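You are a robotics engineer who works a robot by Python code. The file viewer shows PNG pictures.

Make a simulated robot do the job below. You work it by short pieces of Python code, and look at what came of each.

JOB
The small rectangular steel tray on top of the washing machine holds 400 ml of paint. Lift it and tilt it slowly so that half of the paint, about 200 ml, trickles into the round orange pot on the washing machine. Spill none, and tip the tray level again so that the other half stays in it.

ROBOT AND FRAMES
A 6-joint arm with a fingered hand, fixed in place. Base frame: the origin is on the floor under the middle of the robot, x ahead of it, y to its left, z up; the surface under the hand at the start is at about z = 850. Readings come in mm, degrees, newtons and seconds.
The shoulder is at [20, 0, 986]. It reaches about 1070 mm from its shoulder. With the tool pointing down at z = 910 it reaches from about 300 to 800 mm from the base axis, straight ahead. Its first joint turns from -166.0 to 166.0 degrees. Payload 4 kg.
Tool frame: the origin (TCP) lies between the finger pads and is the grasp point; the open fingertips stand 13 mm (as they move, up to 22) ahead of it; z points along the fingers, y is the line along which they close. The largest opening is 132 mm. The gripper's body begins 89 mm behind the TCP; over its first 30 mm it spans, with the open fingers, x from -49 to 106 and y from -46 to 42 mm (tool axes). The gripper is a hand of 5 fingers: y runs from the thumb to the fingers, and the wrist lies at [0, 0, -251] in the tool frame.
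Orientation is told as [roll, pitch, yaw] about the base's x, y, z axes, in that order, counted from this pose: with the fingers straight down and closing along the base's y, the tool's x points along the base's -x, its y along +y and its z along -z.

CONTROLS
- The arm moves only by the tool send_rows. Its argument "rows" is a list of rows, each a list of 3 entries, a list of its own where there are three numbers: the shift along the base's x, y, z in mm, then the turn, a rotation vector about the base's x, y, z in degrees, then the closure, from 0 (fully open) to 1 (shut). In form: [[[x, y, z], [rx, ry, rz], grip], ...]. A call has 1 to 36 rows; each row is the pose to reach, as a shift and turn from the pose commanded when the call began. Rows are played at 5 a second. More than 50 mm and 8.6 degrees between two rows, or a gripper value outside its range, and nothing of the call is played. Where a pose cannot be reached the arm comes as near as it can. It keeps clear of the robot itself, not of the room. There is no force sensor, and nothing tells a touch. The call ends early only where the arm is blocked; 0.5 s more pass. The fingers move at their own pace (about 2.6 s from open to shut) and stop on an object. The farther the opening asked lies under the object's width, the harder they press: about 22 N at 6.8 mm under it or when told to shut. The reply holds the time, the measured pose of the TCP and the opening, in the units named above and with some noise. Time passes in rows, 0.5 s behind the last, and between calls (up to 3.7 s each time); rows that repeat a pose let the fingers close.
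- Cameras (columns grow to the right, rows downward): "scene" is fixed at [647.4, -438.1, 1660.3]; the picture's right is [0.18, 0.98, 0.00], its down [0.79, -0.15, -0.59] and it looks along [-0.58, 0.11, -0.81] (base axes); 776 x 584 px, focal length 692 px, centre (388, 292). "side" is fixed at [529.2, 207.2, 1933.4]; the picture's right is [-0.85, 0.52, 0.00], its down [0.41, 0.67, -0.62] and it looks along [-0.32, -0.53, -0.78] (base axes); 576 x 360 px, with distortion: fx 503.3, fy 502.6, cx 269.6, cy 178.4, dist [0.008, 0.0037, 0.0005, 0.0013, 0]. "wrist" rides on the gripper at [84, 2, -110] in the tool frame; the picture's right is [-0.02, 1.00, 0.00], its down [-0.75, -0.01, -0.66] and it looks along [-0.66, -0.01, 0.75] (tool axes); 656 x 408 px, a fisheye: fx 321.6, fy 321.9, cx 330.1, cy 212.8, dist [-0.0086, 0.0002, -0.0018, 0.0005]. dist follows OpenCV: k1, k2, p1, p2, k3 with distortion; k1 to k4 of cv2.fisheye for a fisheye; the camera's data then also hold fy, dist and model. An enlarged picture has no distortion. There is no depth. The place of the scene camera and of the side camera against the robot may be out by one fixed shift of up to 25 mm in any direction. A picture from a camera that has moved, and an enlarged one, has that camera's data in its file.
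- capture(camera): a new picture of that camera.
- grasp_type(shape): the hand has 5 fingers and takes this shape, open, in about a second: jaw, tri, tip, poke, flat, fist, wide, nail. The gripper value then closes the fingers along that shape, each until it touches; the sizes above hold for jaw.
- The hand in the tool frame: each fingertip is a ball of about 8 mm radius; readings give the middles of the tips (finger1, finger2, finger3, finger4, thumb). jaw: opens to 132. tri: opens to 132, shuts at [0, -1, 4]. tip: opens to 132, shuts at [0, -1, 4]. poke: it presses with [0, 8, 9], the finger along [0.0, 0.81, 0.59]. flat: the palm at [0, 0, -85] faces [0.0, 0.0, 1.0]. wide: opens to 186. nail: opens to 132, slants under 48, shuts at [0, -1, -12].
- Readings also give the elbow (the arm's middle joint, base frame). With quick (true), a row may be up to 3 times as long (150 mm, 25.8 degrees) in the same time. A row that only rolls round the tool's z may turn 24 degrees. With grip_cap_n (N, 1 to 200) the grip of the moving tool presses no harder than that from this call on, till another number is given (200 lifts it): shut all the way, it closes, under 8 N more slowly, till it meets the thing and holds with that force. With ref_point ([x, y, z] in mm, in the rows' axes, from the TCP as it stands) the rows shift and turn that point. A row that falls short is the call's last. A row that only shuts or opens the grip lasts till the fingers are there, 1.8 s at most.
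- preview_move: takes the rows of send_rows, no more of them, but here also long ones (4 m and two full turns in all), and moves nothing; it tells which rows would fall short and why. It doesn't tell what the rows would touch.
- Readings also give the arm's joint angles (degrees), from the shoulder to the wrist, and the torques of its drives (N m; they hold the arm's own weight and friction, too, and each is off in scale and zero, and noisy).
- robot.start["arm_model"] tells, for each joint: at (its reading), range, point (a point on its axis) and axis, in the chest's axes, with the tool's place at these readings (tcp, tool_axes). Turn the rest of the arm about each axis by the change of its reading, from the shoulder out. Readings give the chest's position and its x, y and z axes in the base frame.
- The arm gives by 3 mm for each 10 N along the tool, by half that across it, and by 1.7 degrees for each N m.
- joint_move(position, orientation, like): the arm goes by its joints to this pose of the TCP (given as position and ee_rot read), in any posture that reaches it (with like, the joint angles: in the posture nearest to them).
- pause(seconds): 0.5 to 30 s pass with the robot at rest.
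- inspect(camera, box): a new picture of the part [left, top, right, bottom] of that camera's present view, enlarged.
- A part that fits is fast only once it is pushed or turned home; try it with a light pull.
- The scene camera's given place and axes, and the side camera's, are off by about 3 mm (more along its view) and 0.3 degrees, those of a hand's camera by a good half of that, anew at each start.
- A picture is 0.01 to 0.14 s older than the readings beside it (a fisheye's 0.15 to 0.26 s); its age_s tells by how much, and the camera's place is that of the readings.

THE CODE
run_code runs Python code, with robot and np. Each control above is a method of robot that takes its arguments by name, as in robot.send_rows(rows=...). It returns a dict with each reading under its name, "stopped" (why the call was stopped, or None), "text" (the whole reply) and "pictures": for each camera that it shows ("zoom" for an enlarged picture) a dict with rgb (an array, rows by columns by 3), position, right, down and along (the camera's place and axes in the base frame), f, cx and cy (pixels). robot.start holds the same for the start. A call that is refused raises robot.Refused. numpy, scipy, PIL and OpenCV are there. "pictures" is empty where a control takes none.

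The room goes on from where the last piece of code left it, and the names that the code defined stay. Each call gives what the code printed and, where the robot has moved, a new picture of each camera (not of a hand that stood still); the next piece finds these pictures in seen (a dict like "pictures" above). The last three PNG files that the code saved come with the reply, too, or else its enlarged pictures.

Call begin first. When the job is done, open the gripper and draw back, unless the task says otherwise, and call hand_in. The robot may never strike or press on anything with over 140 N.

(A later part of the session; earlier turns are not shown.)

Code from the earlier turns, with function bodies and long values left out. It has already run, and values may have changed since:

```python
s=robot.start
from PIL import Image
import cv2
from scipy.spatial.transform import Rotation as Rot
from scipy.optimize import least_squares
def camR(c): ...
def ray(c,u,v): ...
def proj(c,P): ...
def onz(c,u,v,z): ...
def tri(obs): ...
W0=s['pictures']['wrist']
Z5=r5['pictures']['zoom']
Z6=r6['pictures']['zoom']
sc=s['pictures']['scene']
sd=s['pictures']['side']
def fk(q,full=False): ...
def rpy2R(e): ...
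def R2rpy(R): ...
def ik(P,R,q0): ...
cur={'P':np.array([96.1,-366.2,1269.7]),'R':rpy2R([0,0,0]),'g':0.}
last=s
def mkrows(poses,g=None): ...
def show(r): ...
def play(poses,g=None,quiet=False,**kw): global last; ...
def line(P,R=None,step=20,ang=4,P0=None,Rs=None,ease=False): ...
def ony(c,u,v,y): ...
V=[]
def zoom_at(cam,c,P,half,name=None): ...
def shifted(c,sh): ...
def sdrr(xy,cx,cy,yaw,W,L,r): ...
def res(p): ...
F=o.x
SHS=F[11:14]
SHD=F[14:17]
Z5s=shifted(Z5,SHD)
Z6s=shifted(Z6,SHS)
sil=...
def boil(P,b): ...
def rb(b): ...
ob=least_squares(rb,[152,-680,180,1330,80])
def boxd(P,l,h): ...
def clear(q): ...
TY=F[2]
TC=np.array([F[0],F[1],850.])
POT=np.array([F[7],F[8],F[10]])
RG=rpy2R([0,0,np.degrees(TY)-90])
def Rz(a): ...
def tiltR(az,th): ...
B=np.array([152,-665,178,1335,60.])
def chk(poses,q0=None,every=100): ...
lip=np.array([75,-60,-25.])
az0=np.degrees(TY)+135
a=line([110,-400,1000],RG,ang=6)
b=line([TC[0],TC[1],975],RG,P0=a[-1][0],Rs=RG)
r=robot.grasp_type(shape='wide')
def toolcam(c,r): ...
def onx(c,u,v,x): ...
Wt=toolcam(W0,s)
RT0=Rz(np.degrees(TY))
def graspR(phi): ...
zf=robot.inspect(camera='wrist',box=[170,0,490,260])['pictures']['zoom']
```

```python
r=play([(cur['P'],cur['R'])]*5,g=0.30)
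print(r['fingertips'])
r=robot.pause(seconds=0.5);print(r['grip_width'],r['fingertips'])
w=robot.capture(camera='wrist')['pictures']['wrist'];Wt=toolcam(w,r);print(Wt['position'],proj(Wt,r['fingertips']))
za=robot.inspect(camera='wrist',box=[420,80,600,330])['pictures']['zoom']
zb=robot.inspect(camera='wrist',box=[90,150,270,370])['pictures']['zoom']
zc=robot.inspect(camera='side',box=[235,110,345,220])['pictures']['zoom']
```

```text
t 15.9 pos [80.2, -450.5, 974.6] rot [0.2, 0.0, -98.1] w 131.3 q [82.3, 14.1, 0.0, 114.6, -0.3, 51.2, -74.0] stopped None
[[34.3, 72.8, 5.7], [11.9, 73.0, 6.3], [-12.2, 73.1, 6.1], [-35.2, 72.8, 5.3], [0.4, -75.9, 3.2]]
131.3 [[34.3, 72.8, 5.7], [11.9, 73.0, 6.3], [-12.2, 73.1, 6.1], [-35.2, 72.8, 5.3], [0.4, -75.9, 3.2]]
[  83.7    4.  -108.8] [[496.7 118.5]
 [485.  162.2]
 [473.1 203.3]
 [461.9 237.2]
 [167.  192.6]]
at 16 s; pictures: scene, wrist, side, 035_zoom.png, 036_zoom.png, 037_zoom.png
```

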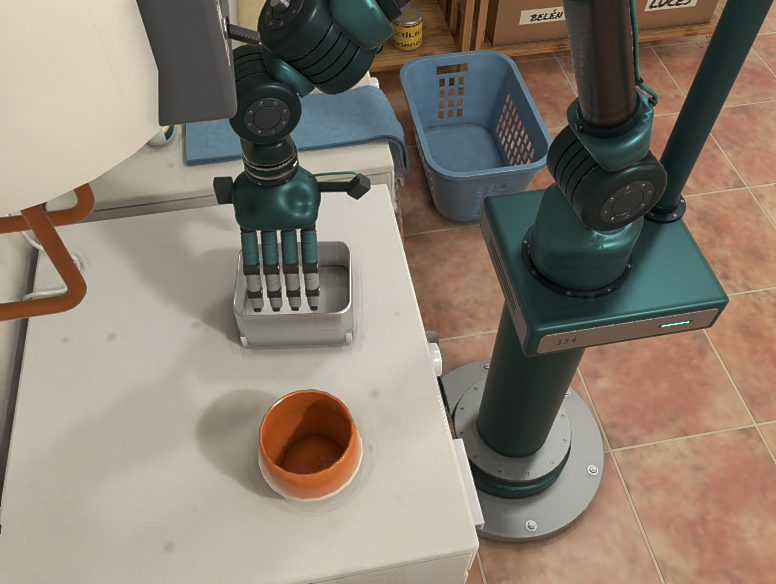

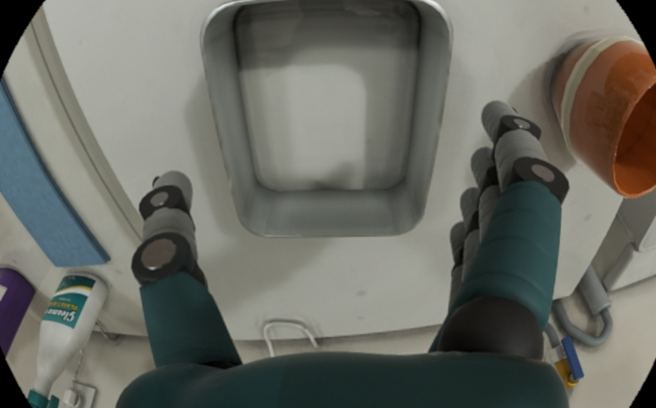

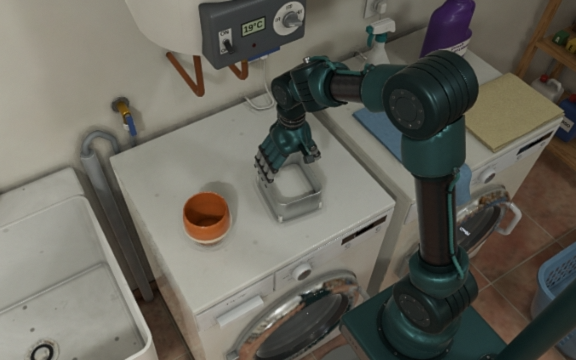

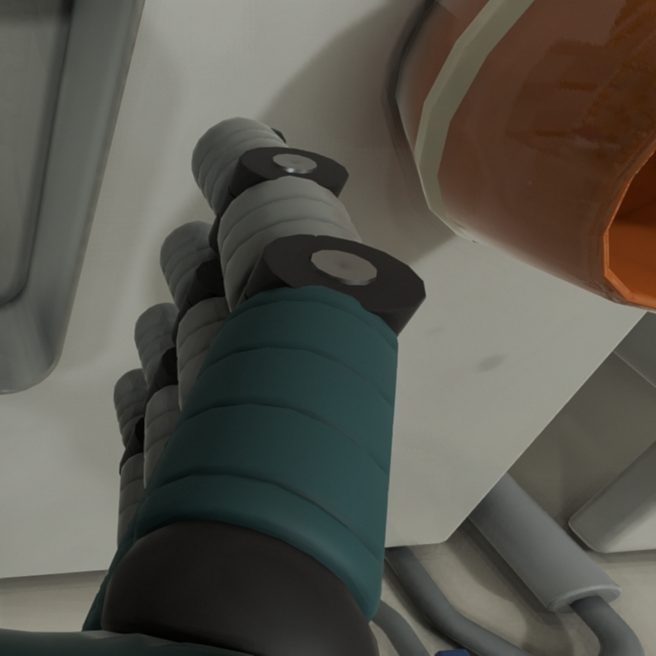

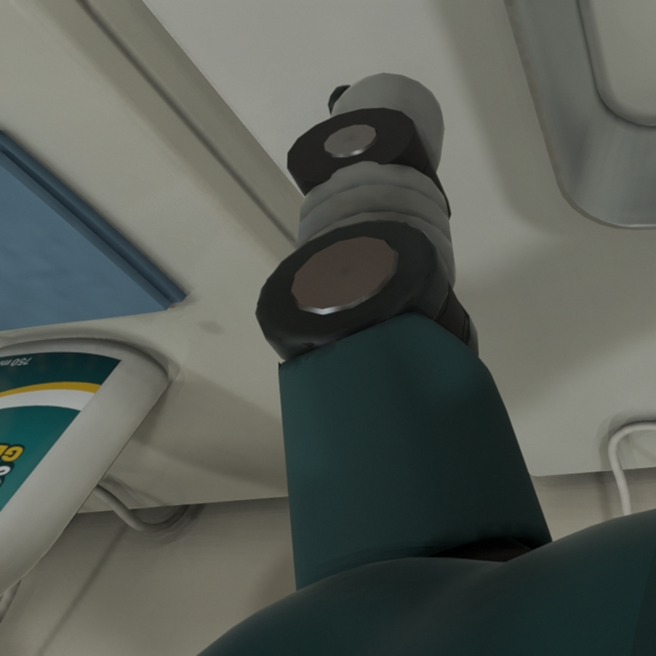

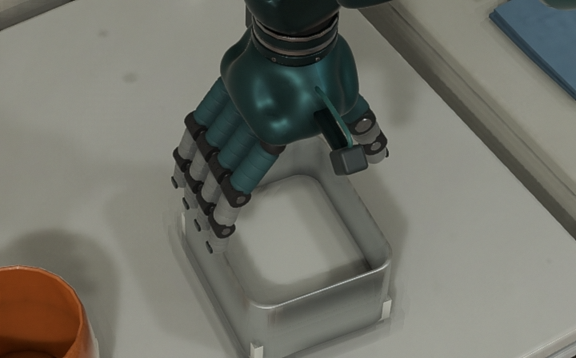

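```python
pts=[(200,105),(330,104),(460,100),(515,104),(543,130),(552,170),(515,350),(474,515),(455,535),(425,540),(330,542),(230,542),(200,535),(184,512),(140,360),(92,180),(100,135),(130,112)]
xy=np.array([onz(zf,u,v,F[6])[:2] for u,v in pts])
o=least_squares(lambda p:sdrr(xy,*p),F[:6]);print(o.x,np.degrees(o.x[2]),o.fun)
PHI=12;Rg=graspR(PHI)
TC=np.array([(F[0]+o.x[0])/2,(F[1]+o.x[1])/2,850.])
PG=TC+RT0@np.array([0,-2.5,63.]);print(PG)
play([(cur['P'],cur['R'])]*4,g=0.08)
a=line(PG+[0,0,45],Rg,step=10,ang=3);b=line(PG,Rg,step=8,P0=a[-1][0],Rs=Rg,ease=True)
chk(a+b);r=play(a+b);r=robot.pause(seconds=.5);show(r);print(r['fingertips'])
zc=robot.inspect(camera='side',box=[235,120,345,230])['pictures']['zoom']
zs0=robot.inspect(camera='scene',box=[210,220,390,355])['pictures']['zoom']
```

```text
[  82.4 -450.3   -0.1  124.9  154.    18.4] -8.279518527042562 [ 0.6  0.1  0.3 -0.2 -0.7 -0.7  0.5  0.1  1.  -0.2  0.1 -1.   0.5 -0.2
  0.2 -0.2 -0.  -0.1]
[  81.7 -452.1  913. ]
t 18.2 pos [80.2, -450.5, 974.6] rot [0.2, 0.0, -98.2] w 169.0 q [82.3, 14.1, 0.0, 114.6, -0.3, 51.2, -74.0] stopped None
0 [  81.7 -449.8  970.8] [ 81.5  13.    0.  116.9   1.3  47.2 -74.3] err 0.0 clear 90
12 [  81.7 -452.1  913. ] [ 79.3  14.7   0.  127.3   4.3  26.6 -73.5] err 0.0 clear 127
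min clear 90
t 21.1 pos [81.6, -452.8, 911.8] rot [-0.3, -11.8, -98.2] w 169.0 q [79.2, 14.8, 0.0, 127.0, 4.6, 26.9, -73.5] stopped None
t 21.6 pos [81.6, -452.7, 911.9] rot [-0.3, -11.9, -98.0] w 169.0 q [79.2, 14.8, 0.0, 127.0, 4.5, 26.9, -73.5] stopped None
[[34.1, 93.2, -7.4], [11.9, 93.2, -6.6], [-12.4, 92.8, -7.3], [-34.9, 92.7, -7.0], [-0.6, -96.4, -9.8]]
at 22 s; pictures: scene, wrist, side, 042_zoom.png, 043_zoom.png
```

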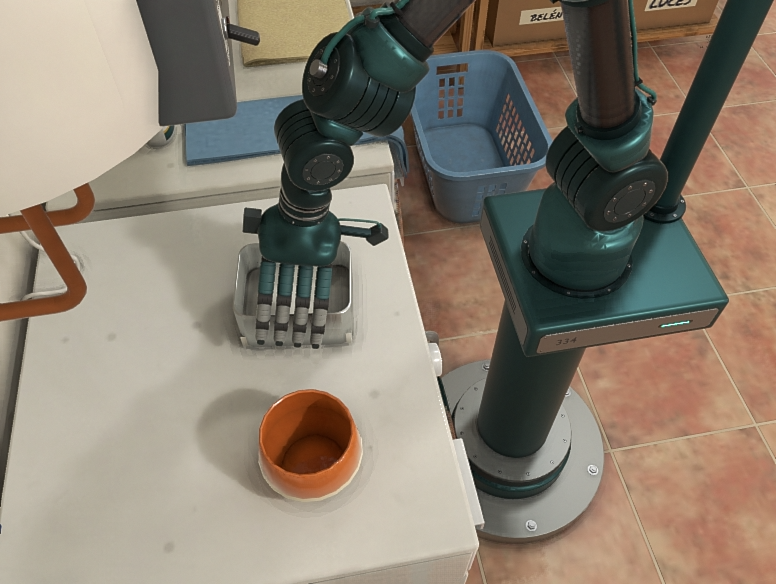

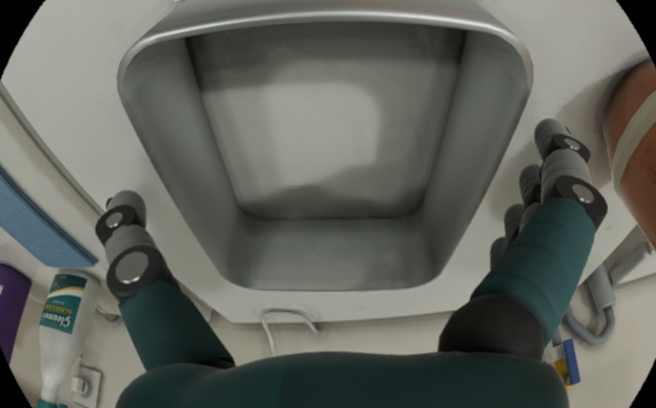

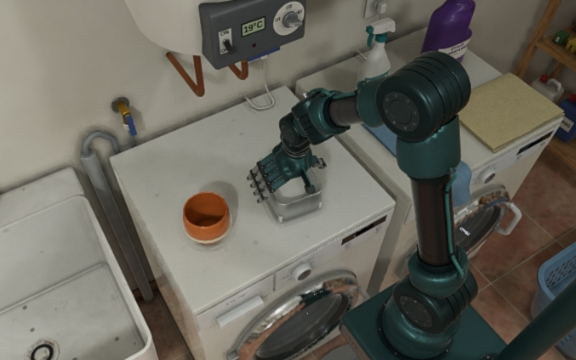

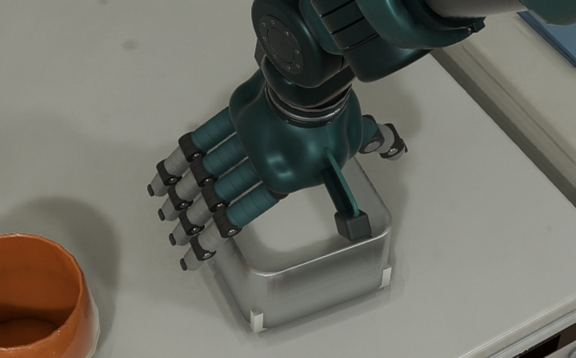

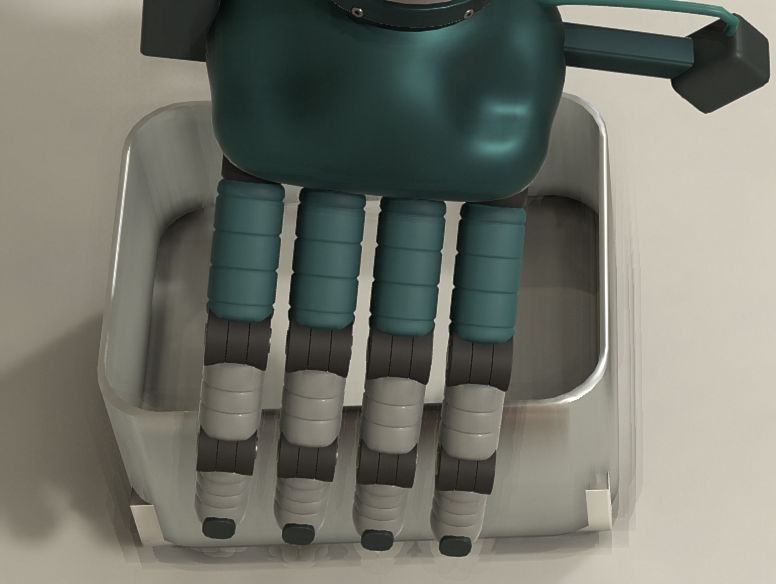

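```python
REF={}
REF['w_open']=robot.capture(camera='wrist')['pictures']['wrist'];REF['r_open']=r
REF['far_open']=robot.inspect(camera='wrist',box=[210,180,450,310])['pictures']['zoom']
gs=list(np.linspace(0.1,0.42,14))+[0.5,0.6,0.6,0.6,0.6]
r=play([(cur['P'],cur['R'])]*len(gs),g=gs);print(r['fingertips'],r['joint torques'])
r=robot.pause(seconds=.7);show(r);print(r['fingertips'],r['joint torques'])
REF['w_grip']=robot.capture(camera='wrist')['pictures']['wrist'];REF['r_grip']=r
REF['far_grip']=robot.inspect(camera='wrist',box=[210,180,450,310])['pictures']['zoom']
zc=robot.inspect(camera='side',box=[235,120,345,230])['pictures']['zoom']
zs1=robot.inspect(camera='scene',box=[210,220,390,355])['pictures']['zoom']
```

```text
t 26.8 pos [81.5, -452.3, 914.0] rot [-0.3, -11.9, -98.2] w 136.7 q [79.2, 14.8, 0.0, 127.0, 4.6, 27.1, -73.5] stopped None
[[35.5, 77.8, 3.2], [12.4, 76.0, 4.3], [-12.0, 75.0, 4.0], [-34.9, 75.5, 3.7], [-0.5, -75.8, 2.6]] [-2.35, -15.95, -0.33, -6.89, -0.6, -0.55, 0.09]
t 27.5 pos [81.5, -452.4, 914.1] rot [-0.3, -11.9, -98.2] w 136.7 q [79.2, 14.8, 0.0, 127.0, 4.6, 27.1, -73.5] stopped None
[[35.5, 77.8, 3.2], [12.4, 76.0, 4.3], [-12.0, 75.0, 4.0], [-34.9, 75.5, 3.7], [-0.5, -75.8, 2.6]] [-2.58, -16.06, -0.37, -6.98, -0.58, -0.55, 0.14]
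at 28 s; pictures: scene, wrist, side, 050_zoom.png, 051_zoom.png, 052_zoom.png
```

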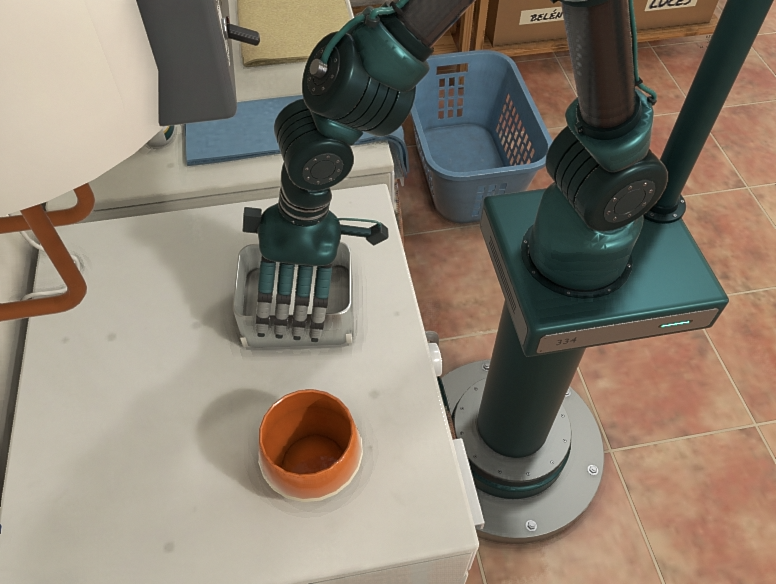

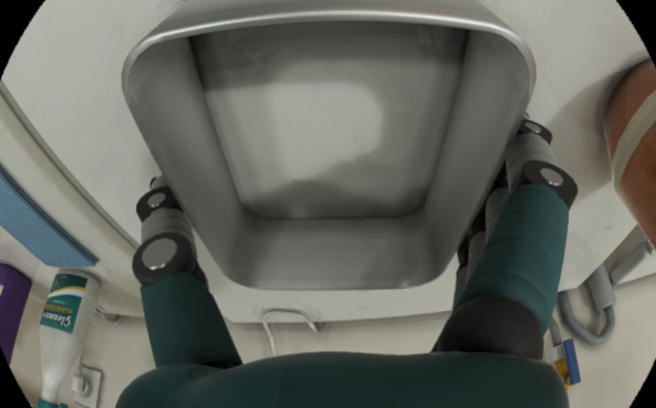

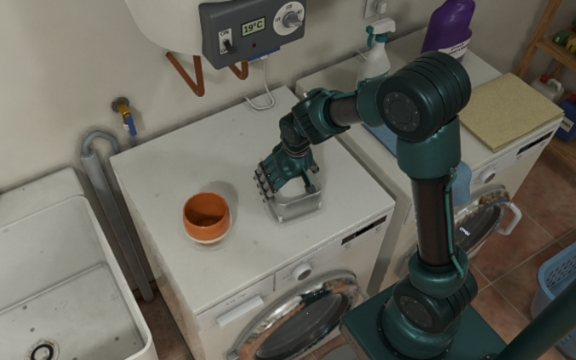

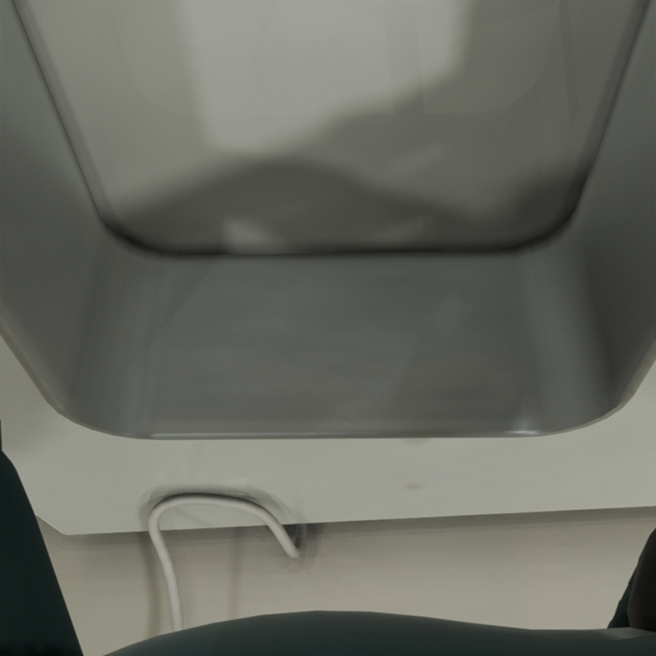

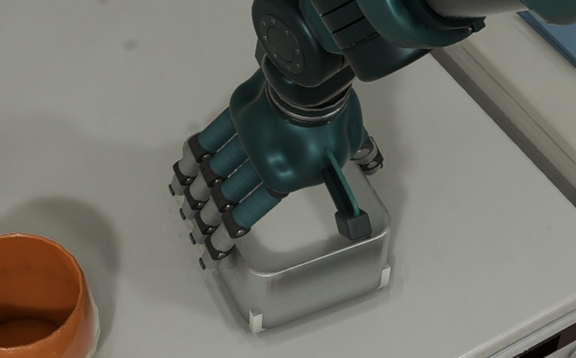

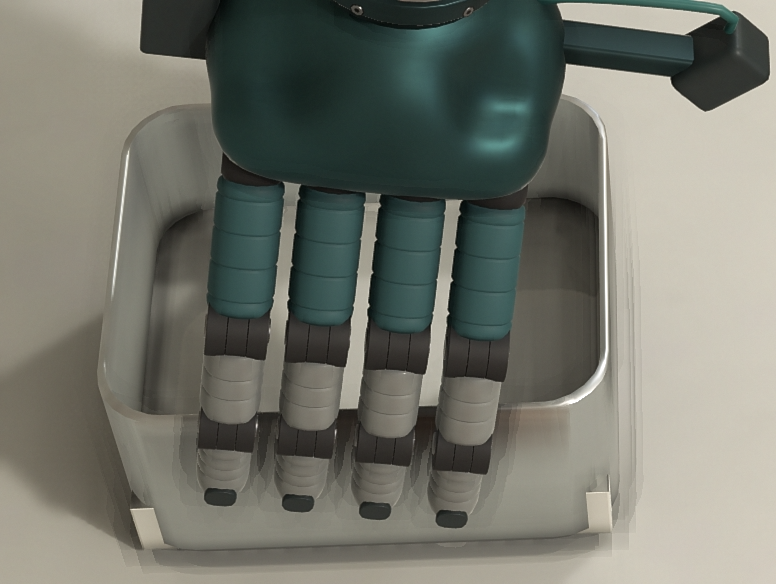

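```python
r=play(line(PG+[0,0,10],step=2,ease=True));print(r['fingertips'],r['joint torques'])
w1=robot.capture(camera='wrist')['pictures']['wrist']
r=robot.pause(seconds=4);show(r);print(r['fingertips'],r['joint torques'])
w2=robot.capture(camera='wrist')['pictures']['wrist']
def edges(w):
    g=w['rgb'].astype(float).mean(2)
    def pk(prof,off,sign):
        d=sign*np.gradient(cv2.GaussianBlur(prof.reshape(-1,1),(1,5),1).ravel());i=int(np.argmax(d[1:-1]))+1
        return round(off+i+0.5*(d[i-1]-d[i+1])/(d[i-1]-2*d[i]+d[i+1]),2)
    return dict(near=pk(g[5:50,300:360].mean(1),5,-1),far=pk(g[270:310,310:350].mean(1),270,1))
for w in (REF['w_open'],REF['w_grip'],w1,w2): print(edges(w))
zs2=robot.inspect(camera='scene',box=[210,220,390,355])['pictures']['zoom']
```

```text
t 29.7 pos [81.7, -450.9, 922.4] rot [-0.1, -11.8, -98.2] w 128.5 q [79.2, 13.8, 0.0, 126.5, 4.5, 28.5, -73.5] stopped None
[[35.3, 74.1, 4.6], [12.2, 71.7, 5.2], [-11.6, 71.5, 5.9], [-35.0, 71.0, 5.9], [-0.4, -70.0, 5.3]] [-1.1, -17.0, -0.48, -7.86, 0.17, -0.7, 0.02]
t 33.7 pos [81.6, -451.0, 922.4] rot [0.0, -11.9, -98.2] w 126.9 q [79.2, 13.7, 0.0, 126.6, 4.4, 28.3, -73.5] stopped None
[[34.8, 71.8, 5.0], [11.4, 70.9, 6.8], [-11.9, 70.5, 5.5], [-35.2, 71.8, 5.8], [0.1, -68.4, 5.1]] [-1.79, -17.97, -0.46, -8.52, 0.13, -0.73, 0.13]
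{'near': np.float64(15.36), 'far': np.float64(291.31)}
{'near': np.float64(14.86), 'far': np.float64(290.24)}
{'near': np.float64(7.31), 'far': np.float64(276.51)}
{'near': np.float64(7.36), 'far': np.float64(276.52)}
at 34 s; pictures: scene, wrist, side, 058_zoom.png
```

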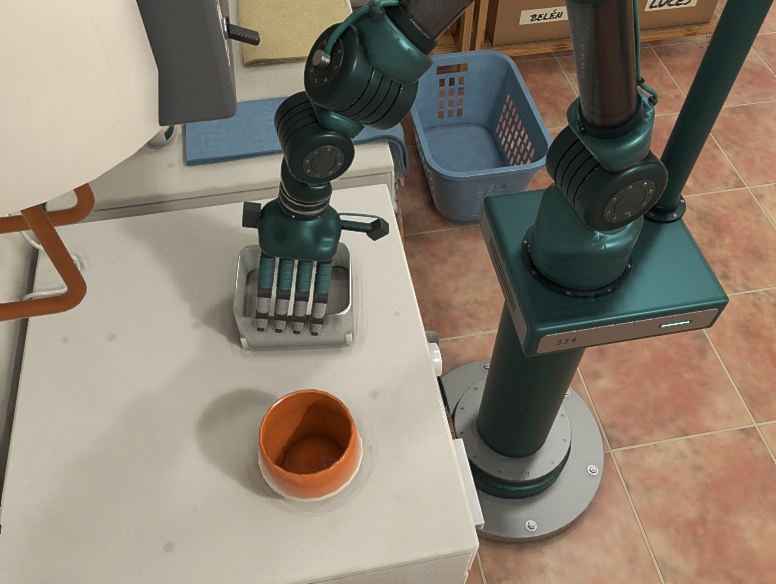

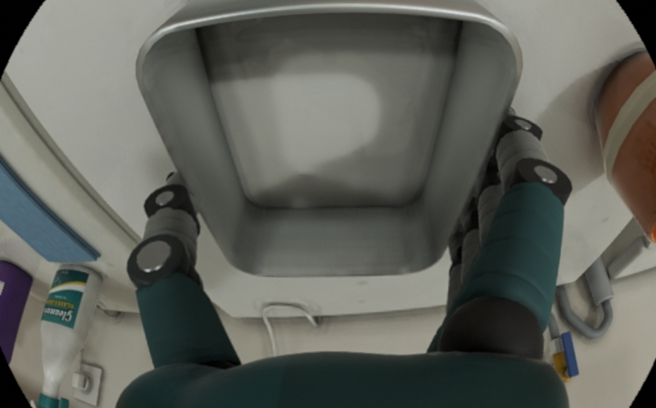

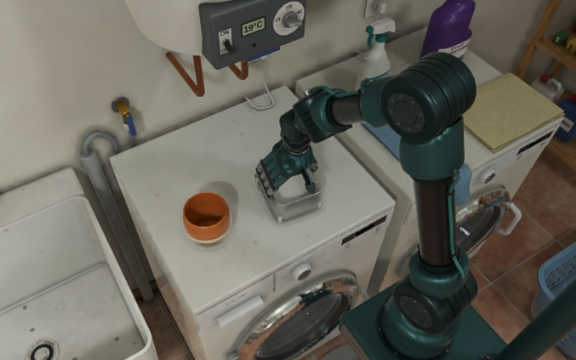

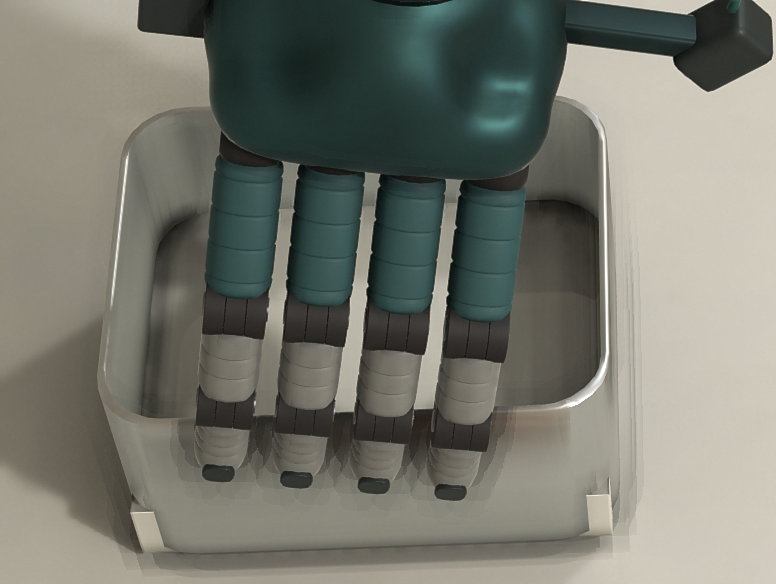

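```python
def edges(w):
    g=w['rgb'].astype(float).mean(2)
    def pk(prof,off,sign):
        d=sign*np.gradient(cv2.GaussianBlur(prof.reshape(-1,1),(1,5),1).ravel());i=int(np.argmax(d[1:-1]))+1
        return round(float(off+i+0.5*(d[i-1]-d[i+1])/(d[i-1]-2*d[i]+d[i+1])),2)
    return dict(far=pk(g[255:300,310:350].mean(1),255,1))
for dz in (12,14,16):
    play(line(PG+[0,0,dz],step=1),quiet=True);r=robot.pause(seconds=.5)
    w=robot.capture(camera='wrist')['pictures']['wrist']
    print(dz,r['position'],r['grip_width'],edges(w),r['fingertips'],r['joint torques'])
    if edges(w)['far']<271: break
zs3=robot.inspect(camera='scene',box=[210,220,390,355])['pictures']['zoom']
za=robot.inspect(camera='wrist',box=[430,80,590,300])['pictures']['zoom']
zb=robot.inspect(camera='wrist',box=[110,140,250,300])['pictures']['zoom']
```

```text
12 [81.6, -451.1, 922.6] 126.9 {'far': 276.41} [[34.8, 71.8, 5.0], [11.4, 70.9, 6.8], [-11.9, 70.5, 5.5], [-35.2, 71.8, 5.8], [0.1, -68.4, 5.1]] [-1.31, -18.75, -0.48, -9.27, 0.41, -0.74, 0.14]
14 [82.4, -451.7, 924.3] 127.0 {'far': 276.35} [[34.8, 71.8, 5.0], [11.4, 70.9, 6.8], [-11.9, 70.5, 5.5], [-35.2, 71.8, 5.8], [0.1, -68.4, 5.1]] [-1.39, -18.8, -0.33, -9.22, 0.39, -0.75, 0.13]
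16 [83.4, -454.1, 926.8] 127.0 {'far': 276.41} [[34.8, 71.8, 5.0], [11.4, 70.9, 6.8], [-11.9, 70.5, 5.5], [-35.2, 71.8, 5.8], [0.1, -68.4, 5.1]] [-1.44, -18.96, -0.49, -9.32, 0.35, -0.78, 0.11]
at 37 s; pictures: scene, wrist, side, 069_zoom.png, 070_zoom.png, 071_zoom.png
```

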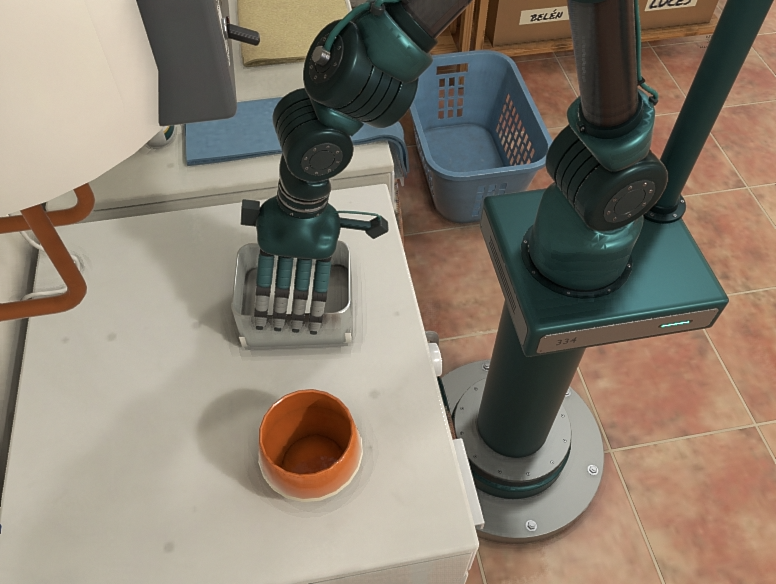

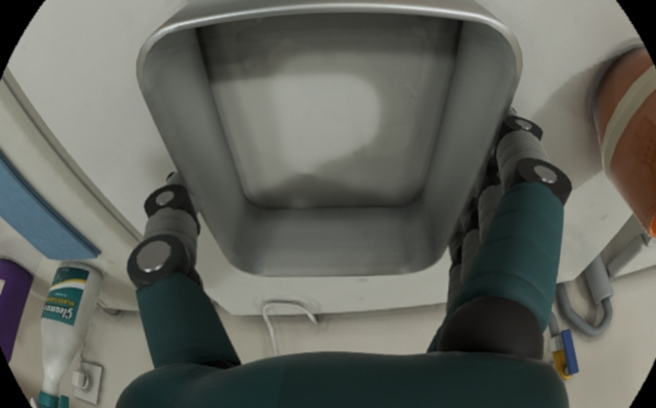

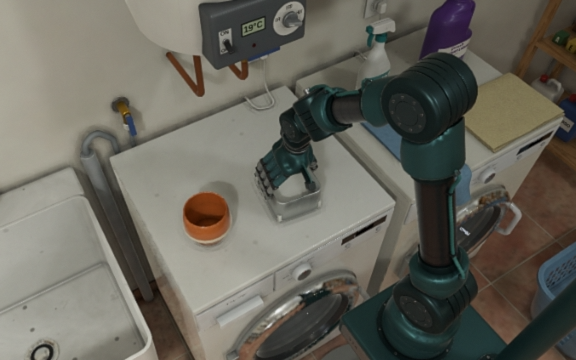

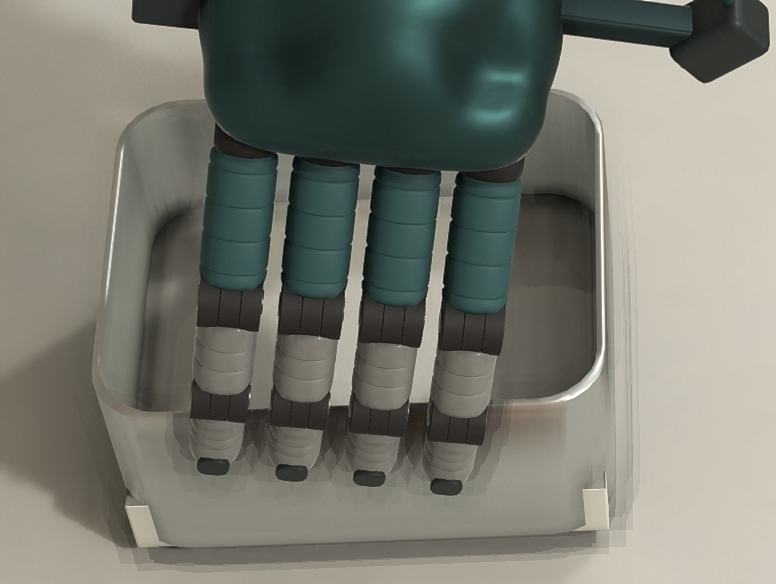

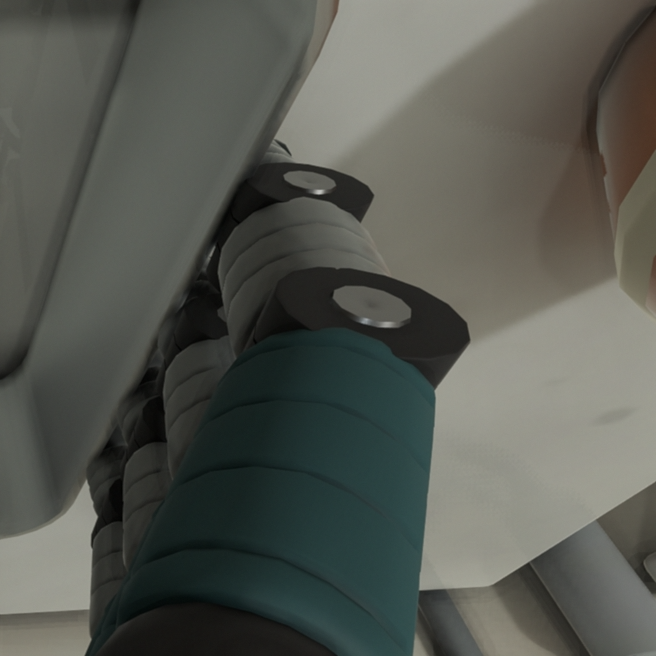

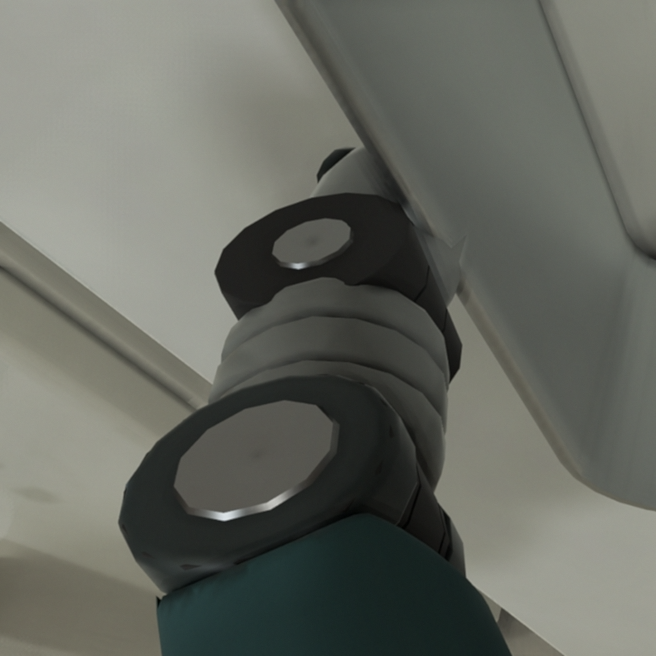

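```python
pts=[(330,8),(420,10),(475,15),(505,33),(520,60),(517,90),(480,175),(445,250),(430,267),(400,274),(330,275),(270,276),(245,272),(228,260),(180,170),(140,85),(139,58),(155,35),(185,20),(250,11)]
xy=np.array([onz(w2,u,v,F[6])[:2] for u,v in pts])
o=least_squares(lambda p:sdrr(xy,*p),F[:6]);print(o.x,np.degrees(o.x[2]),o.fun)
Rh=rpy2R([0,-11.9,-98.2]);Ph=np.array([81.6,-451.0,922.4])
TYd=-8.2;RT0=Rz(TYd)
Rrel=Rh.T@RT0; Prel=Rh.T@(np.array([83.2,-449.5,925.2])-Ph)   # tray frame: origin = rim centre
def handpose(Rt,pt,Pw):  # tray orientation Rt, tray point pt at world Pw
    R=Rt@Rrel.T;return (Pw-Rt@pt-R@Prel,R)
def traypose(r):
    R=rpy2R(r['ee_rot']);return np.array(r['position'])+R@Prel,R@Rrel
AZ=TYd+135
WREF=robot.capture(camera='wrist')['pictures']['wrist']
def slip(w):
    out=[]
    a=cv2.cvtColor(WREF['rgb'],cv2.COLOR_RGB2GRAY).astype(float);b=cv2.cvtColor(w['rgb'],cv2.COLOR_RGB2GRAY).astype(float)
    return edges(w)
BC=np.array([-61,76,-75.]);BW=np.array([83.2,-449.5,925.2])+RT0@BC+[0,0,10]
print(BW)
ps=line(handpose(RT0,BC,BW)[0],Rh,step=2)
ths=[18*(.5-.5*np.cos(np.pi*(i+1)/24)) for i in range(24)]
ps+=[handpose(tiltR(AZ,t)@RT0,BC,BW) for t in ths]
chk(ps);r=play(ps);r=robot.pause(seconds=1);show(r);print(r['fingertips'])
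w=robot.capture(camera='wrist')['pictures']['wrist'];print(edges(w))
Image.fromarray(np.dstack([WREF['rgb'][...,1],w['rgb'][...,1],w['rgb'][...,1]])).resize((1312,816)).save('cmp.png')
```

```text
[  82.9 -449.7   -0.1  124.1  153.7   19.8] -8.052889004641104 [-0.6 -0.3  0.4 -0.9 -0.3  0.7 -0.5  0.2  0.3  0.2 -1.   0.5  0.1 -0.3
 -0.5  0.4  0.5  0.   0.8  0.2]
[  33.7 -365.6  860.2]
0 [  81.6 -451.6  930.7] [ 79.3  13.    0.  126.1   4.4  29.6 -73.7] err 0.0 clear 122
25 [  65.4 -429.3  958.9] [ 90.9   3.4   0.  138.6  -9.1  11.5 -77.4] err 0.0 clear 167
min clear 122
t 42.5 pos [65.0, -429.0, 958.7] rot [13.6, -24.2, -102.5] w 126.8 q [90.5, 3.3, 0.0, 138.6, -8.6, 11.6, -77.2] stopped None
t 43.9 pos [65.0, -429.0, 958.6] rot [13.6, -24.2, -102.5] w 126.9 q [90.5, 3.3, 0.0, 138.6, -8.6, 11.6, -77.2] stopped None
[[34.6, 72.7, 4.9], [11.4, 70.9, 6.8], [-11.9, 70.5, 5.5], [-35.2, 71.8, 5.8], [0.1, -68.4, 5.1]]
{'far': 277.57}
at 44 s; pictures: scene, wrist, side, cmp.png
```

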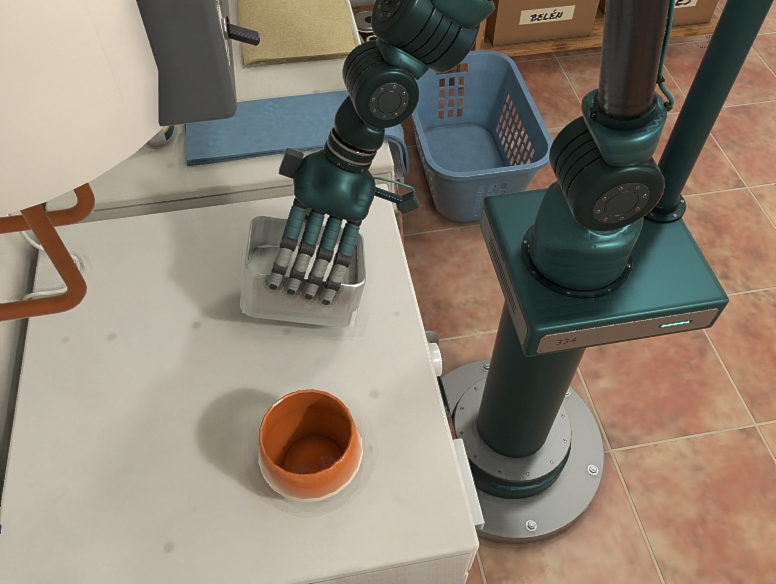

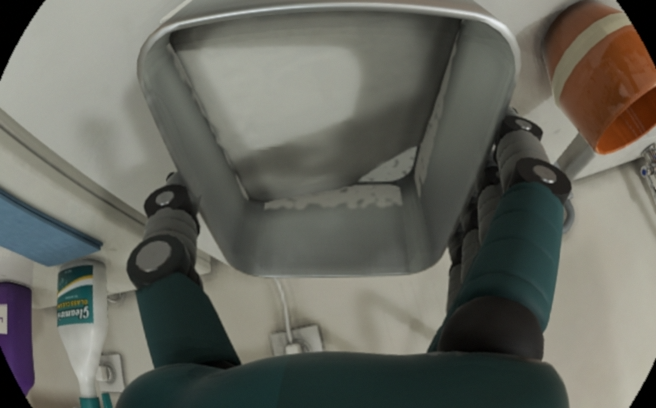

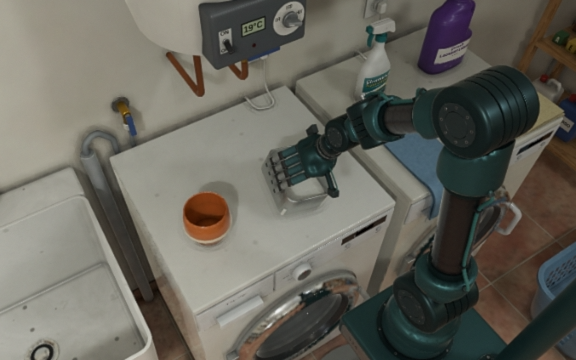

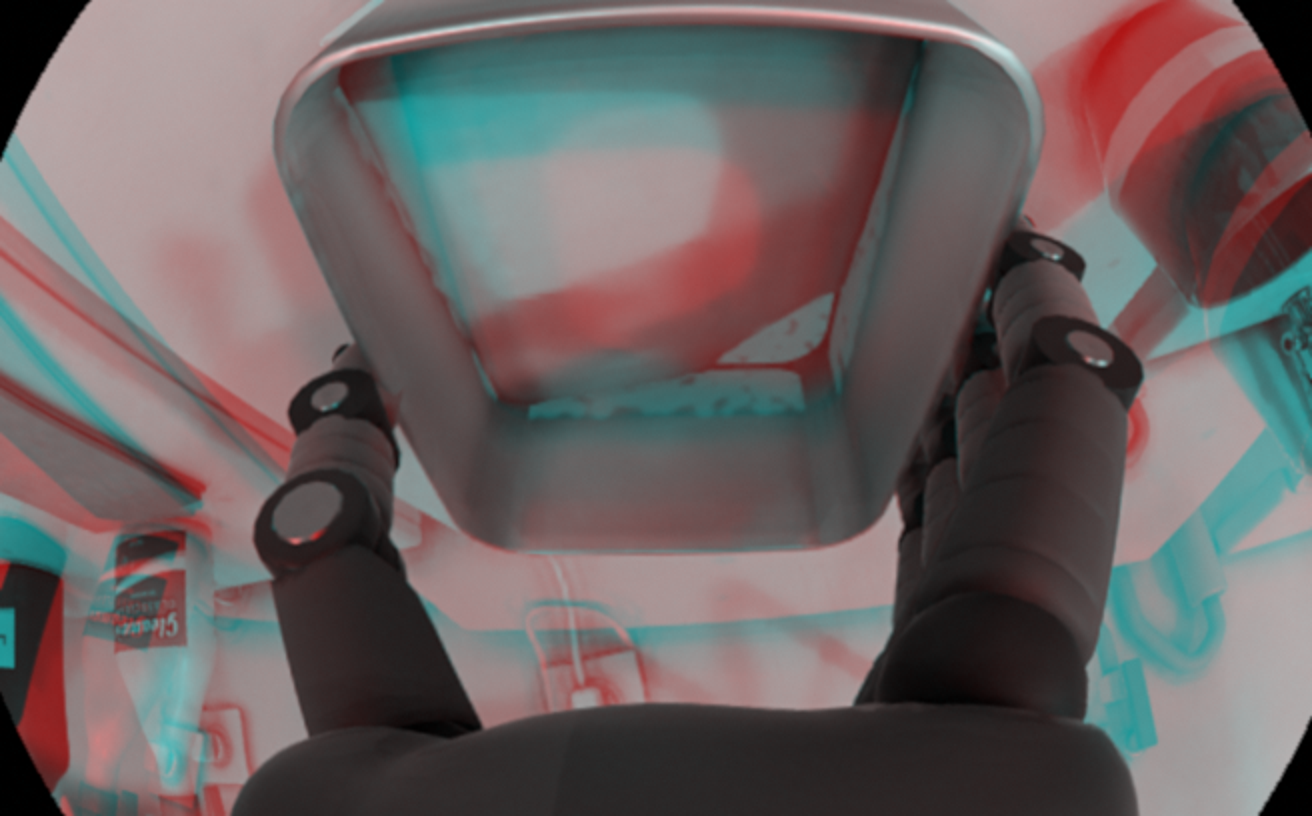

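```python
LIP=np.array([-60,75,0.])
def vol(th,W=119,L=149,H=73,rr=0,dirn=135):
    x=(np.arange(200)+.5)/200*W-W/2;y=(np.arange(200)+.5)/200*L-L/2;X,Y=np.meshgrid(x,y)
    u=np.array([np.cos(np.radians(dirn)),np.sin(np.radians(dirn))]);U=X*u[0]+Y*u[1]
    um=(W/2-rr)*abs(u[0])+(L/2-rr)*abs(u[1])+rr
    return np.maximum(H-(um-U)*np.tan(np.radians(th)),0).mean()*W*L/1000
for th in range(24,46,2): print(th,round(vol(th)),round(vol(th,rr=18)))
gx,gy=np.meshgrid(np.linspace(-63,63,22),np.linspace(-78,78,27))
TP=[np.c_[gx.ravel(),gy.ravel(),np.full(gx.size,-75.5)]]
edge=(np.abs(gx)>62)|(np.abs(gy)>77)
for z in np.linspace(-70,0,15): TP.append(np.c_[gx[edge],gy[edge],np.full(edge.sum(),z)])
TP=np.vstack(TP)
def potclear(P,R):
    X=P+R@Prel+TP@(R@Rrel).T
    rr=np.hypot(X[:,0]-POT[0],X[:,1]-POT[1])
    return np.where(X[:,2]>POT[2],np.hypot(rr-52,X[:,2]-POT[2]),np.maximum(rr-60,48-rr)).min()
def pour(th,az=AZ,fw=8,gap=10):
    Rt=tiltR(az,th)@Rz(az-135)
    return handpose(Rt,LIP,POT+[fw*np.cos(np.radians(az)),fw*np.sin(np.radians(az)),75.5*np.cos(np.radians(th))+gap+3*np.sin(np.radians(th))])
for az in (120,AZ,135,145):
    q=np.array([67,8,0,112,0,59,-60.]);out=[]
    for th in (0,5,10,15,20,25,32,42):
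        P,R=pour(th,az);q,e=ik(P,R,q);out.append((round(clear(q)),round(potclear(P,R))))
    print(az,out,q,round(e))
print(pour(0)[0],pour(10)[0])
```

```text
24 549 606
26 485 545
28 426 487
30 373 434
32 325 385
34 282 341
36 245 301
38 212 266
40 184 235
42 160 208
44 139 184
120 [(83, 10), (85, 13), (89, 16), (94, 18), (100, 19), (107, 20), (118, 19), (138, 15)] [ 49.5  10.3   0.  119.2  16.4   1.4 -39.1] 0
126.8 [(87, 10), (88, 13), (90, 16), (93, 18), (98, 19), (104, 20), (114, 19), (133, 15)] [ 53.    9.7   0.  119.9   8.5   0.  -45.5] 0
135 [(92, 10), (91, 13), (91, 16), (93, 18), (96, 19), (100, 20), (108, 19), (126, 15)] [ 57.6   9.4   0.  120.1  -1.4  -0.5 -53.6] 0
145 [(97, 10), (94, 13), (92, 16), (90, 18), (89, 19), (94, 20), (101, 19), (117, 15)] [ 63.   10.    0.  119.5 -13.3   0.7 -63.3] 0
[ 359.7 -534.1 1026.1] [ 359.2 -533.3 1042.1]
at 44 s; pictures: none, as the robot has not moved
```

```python
from scipy.interpolate import CubicSpline
ths=[18*(.5+.5*np.cos(np.pi*(i+1)/20)) for i in range(20)]
ps=[handpose(tiltR(AZ,t)@RT0,BC,BW) for t in ths]
P0,Rl=ps[-1];Pe,Re=pour(0,gap=16)
wp=np.array([P0,P0+[5,10,40],[120,-400,1020],[200,-385,1034],[300,-400,1035],[365,-460,1034],Pe])
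d=np.r_[0,np.cumsum(np.linalg.norm(np.diff(wp,axis=0),axis=1))];cs=CubicSpline(d,wp,bc_type='natural')
N=62;ps2=[(cs(d[-1]*(.5-.5*np.cos(np.pi*(i+1)/N))),Rl) for i in range(N)]
chk(ps+ps2,every=10);print(min(potclear(*p) for p in ps2),d[-1])
```

```text
0 [  65.5 -429.5  958.7] [ 90.8   3.5   0.  138.5  -9.   11.6 -77.4] err 0.0 clear 166
10 [  75.4 -442.7  944.6] [ 83.4   8.4   0.  131.3  -0.7  22.3 -74.3] err 0.0 clear 138
20 [  81.6 -451.   932.7] [ 79.3  12.7   0.  126.    4.4  29.9 -73.7] err 0.0 clear 122
30 [  85.3 -443.5  966.2] [ 78.5   9.1   0.  124.3   4.9  35.2 -73.5] err 0.0 clear 112
40 [ 124.3 -397.5 1022.1] [ 70.4   1.    0.  124.    7.7  44.2 -68.1] err 0.0 clear 111
50 [ 235.  -385.7 1034.8] [ 53.8   4.9   0.  117.2  12.6  48.6 -55.7] err 0.0 clear 124
60 [ 340.1 -424.8 1034.7] [ 46.1  16.1   0.  102.   15.9  53.5 -51.4] err 0.0 clear 129
70 [ 367.2 -498.1 1033.1] [ 49.1  25.    0.   88.1  17.   57.9 -56.1] err 0.0 clear 106
80 [ 359.8 -533.8 1032.1] [ 51.9  28.1   0.   83.1  17.1  59.5 -59.1] err 0.0 clear 86
81 [ 359.7 -534.1 1032.1] [ 51.9  28.1   0.   83.   17.1  59.5 -59.1] err 0.0 clear 86
min clear 86
16.00014381114711 459.1605047602136
at 44 s; pictures: none, as the robot has not moved
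```

```python
play(ps);r=robot.pause(seconds=1.5)
REF['lvl400']=robot.inspect(camera='wrist',box=[210,170,450,300])['pictures']['zoom'];REF['r400']=r
REF['w400']=robot.capture(camera='wrist')['pictures']['wrist'];print(edges(REF['w400']))
def seg(d0,d1,N): return [(cs(d0+(d1-d0)*(.5-.5*np.cos(np.pi*(i+1)/N))),Rl) for i in range(N)]
play(seg(0,d[2],28));w=robot.capture(camera='wrist')['pictures']['wrist'];print(edges(w))
assert abs(edges(w)['far']-277)<2.5
r=play(seg(d[2],d[5],36));r=robot.pause(seconds=.5);print(r['fingertips'])
w=robot.capture(camera='wrist')['pictures']['wrist'];print(edges(w))
```

```text
t 48.0 pos [81.6, -452.4, 932.8] rot [0.3, -12.0, -98.3] w 126.2 q [79.5, 12.7, 0.0, 126.1, 4.1, 29.7, -73.6] stopped None
{'far': 277.11}
t 55.5 pos [120.0, -400.2, 1020.2] rot [0.3, -12.0, -98.3] w 126.2 q [71.4, 1.1, 0.0, 124.2, 7.1, 43.6, -68.5] stopped None
{'far': 278.07}
t 63.0 pos [364.0, -458.9, 1034.3] rot [0.3, -12.0, -98.3] w 126.2 q [46.7, 21.0, 0.0, 94.5, 16.4, 55.7, -52.8] stopped None
[[35.0, 73.3, 4.7], [11.4, 70.9, 6.8], [-11.9, 70.5, 5.5], [-35.2, 71.8, 5.8], [0.1, -68.4, 5.1]]
{'far': 277.38}
at 64 s; pictures: scene, wrist, side, 080_zoom.png
```

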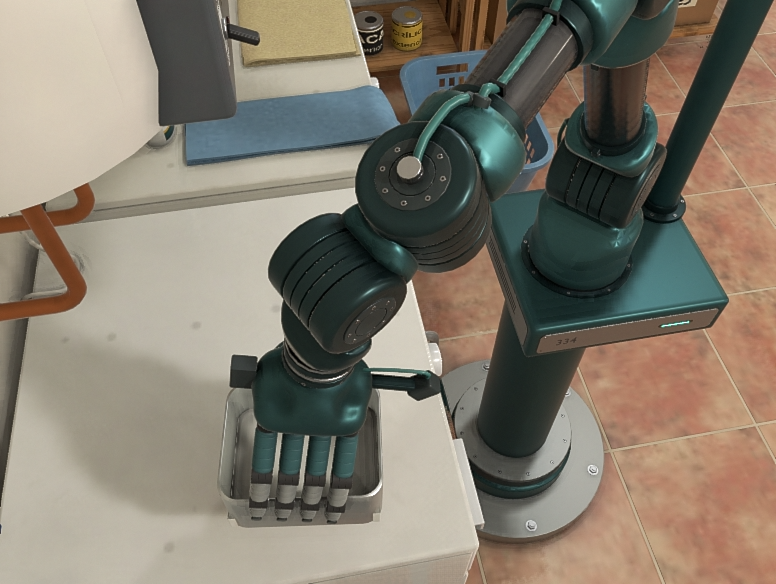

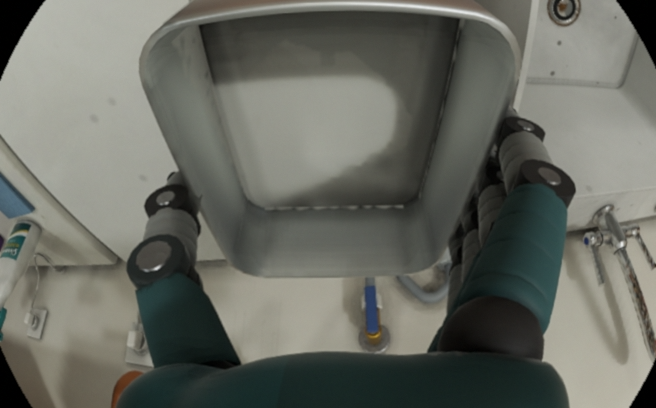

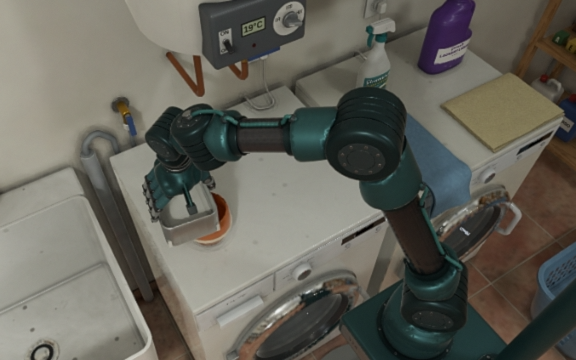

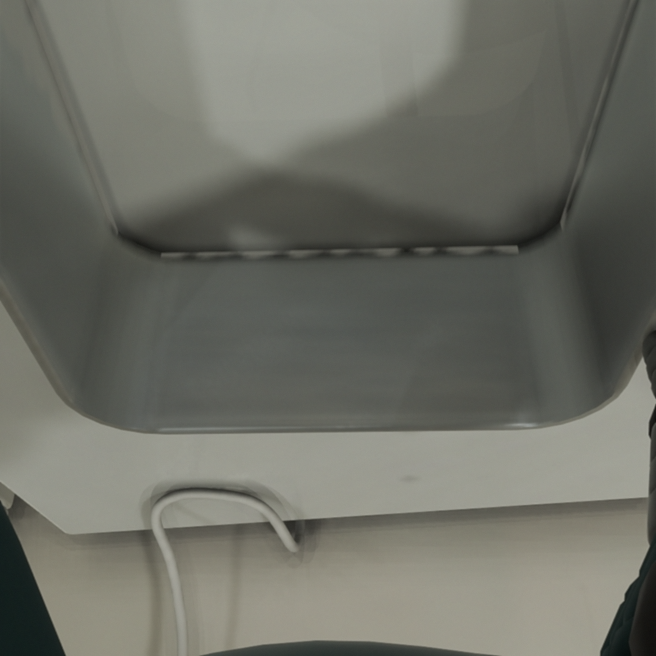

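```python
def ease(a,b,N): return [a+(b-a)*(.5-.5*np.cos(np.pi*(i+1)/N)) for i in range(N)]
GAP=7
P1,R1=pour(8,gap=12)
a=line(P1,R1,step=6,ang=1,ease=True)
b=[pour(t,gap=12-(12-GAP)*(t-8)/16) for t in ease(8,24,22)]
chk(a+b);print(min(potclear(*p) for p in a+b))
play(a);r=play(b);r=robot.pause(seconds=1)
def state(r):
    Pt,Rt=traypose(r);g=Rt.T@np.array([0,0,-1.])
    print('t',r['time'],'tilt %.2f dir %.1f'%(np.degrees(np.arccos(-g[2])),np.degrees(np.arctan2(g[1],g[0]))),'lip',Pt+Rt@LIP,'lip-pot',Pt+Rt@LIP-POT,'w',r['grip_width'])
    return Pt,Rt
Pt,Rt=state(r)
w=robot.capture(camera='wrist')['pictures']['wrist'];print(edges(w))
sds=shifted(sd,SHD)
def look(n=''):
    a=robot.inspect(camera='scene',box=[215,355,415,505])['pictures']['zoom']
    b=robot.inspect(camera='side',box=[140,160,268,250])['pictures']['zoom']
    c=robot.inspect(camera='wrist',box=[60,0,260,140])['pictures']['zoom']
    return a,b,c
L0=look()
print(proj(shifted(L0[0],SHS),[Pt+Rt@LIP,POT]),proj(shifted(L0[1],SHD),[Pt+Rt@LIP,POT]))
```

```text
0 [ 365.  -460.5 1034. ] [ 46.7  21.2   0.   94.1  16.8  56.  -53.1] err 0.0 clear 122
41 [ 355.5 -528.4 1056.9] [ 52.9  15.8   0.  104.6   9.6  26.8 -49.7] err 0.0 clear 103
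min clear 89
15.404941078605779
t 67.8 pos [359.8, -532.6, 1041.3] rot [5.8, -17.6, -99.8] w 126.2 q [52.3, 23.5, 0.0, 90.4, 13.4, 48.9, -54.9] stopped None
t 72.3 pos [355.5, -529.9, 1055.3] rot [19.0, -28.0, -105.0] w 126.2 q [52.8, 15.9, 0.0, 104.5, 9.7, 27.0, -49.6] stopped None
t 73.3 tilt 23.78 dir 135.3 lip [ 312.9 -451.  1019.1] lip-pot [-4.6  5.2 75.7] w 126.2
{'far': 277.28}
[[347.  157. ]
 [356.1 297.2]] [[291.  123.4]
 [292.9 196.1]]
at 73 s; pictures: scene, wrist, side, 092_zoom.png, 093_zoom.png, 094_zoom.png
```

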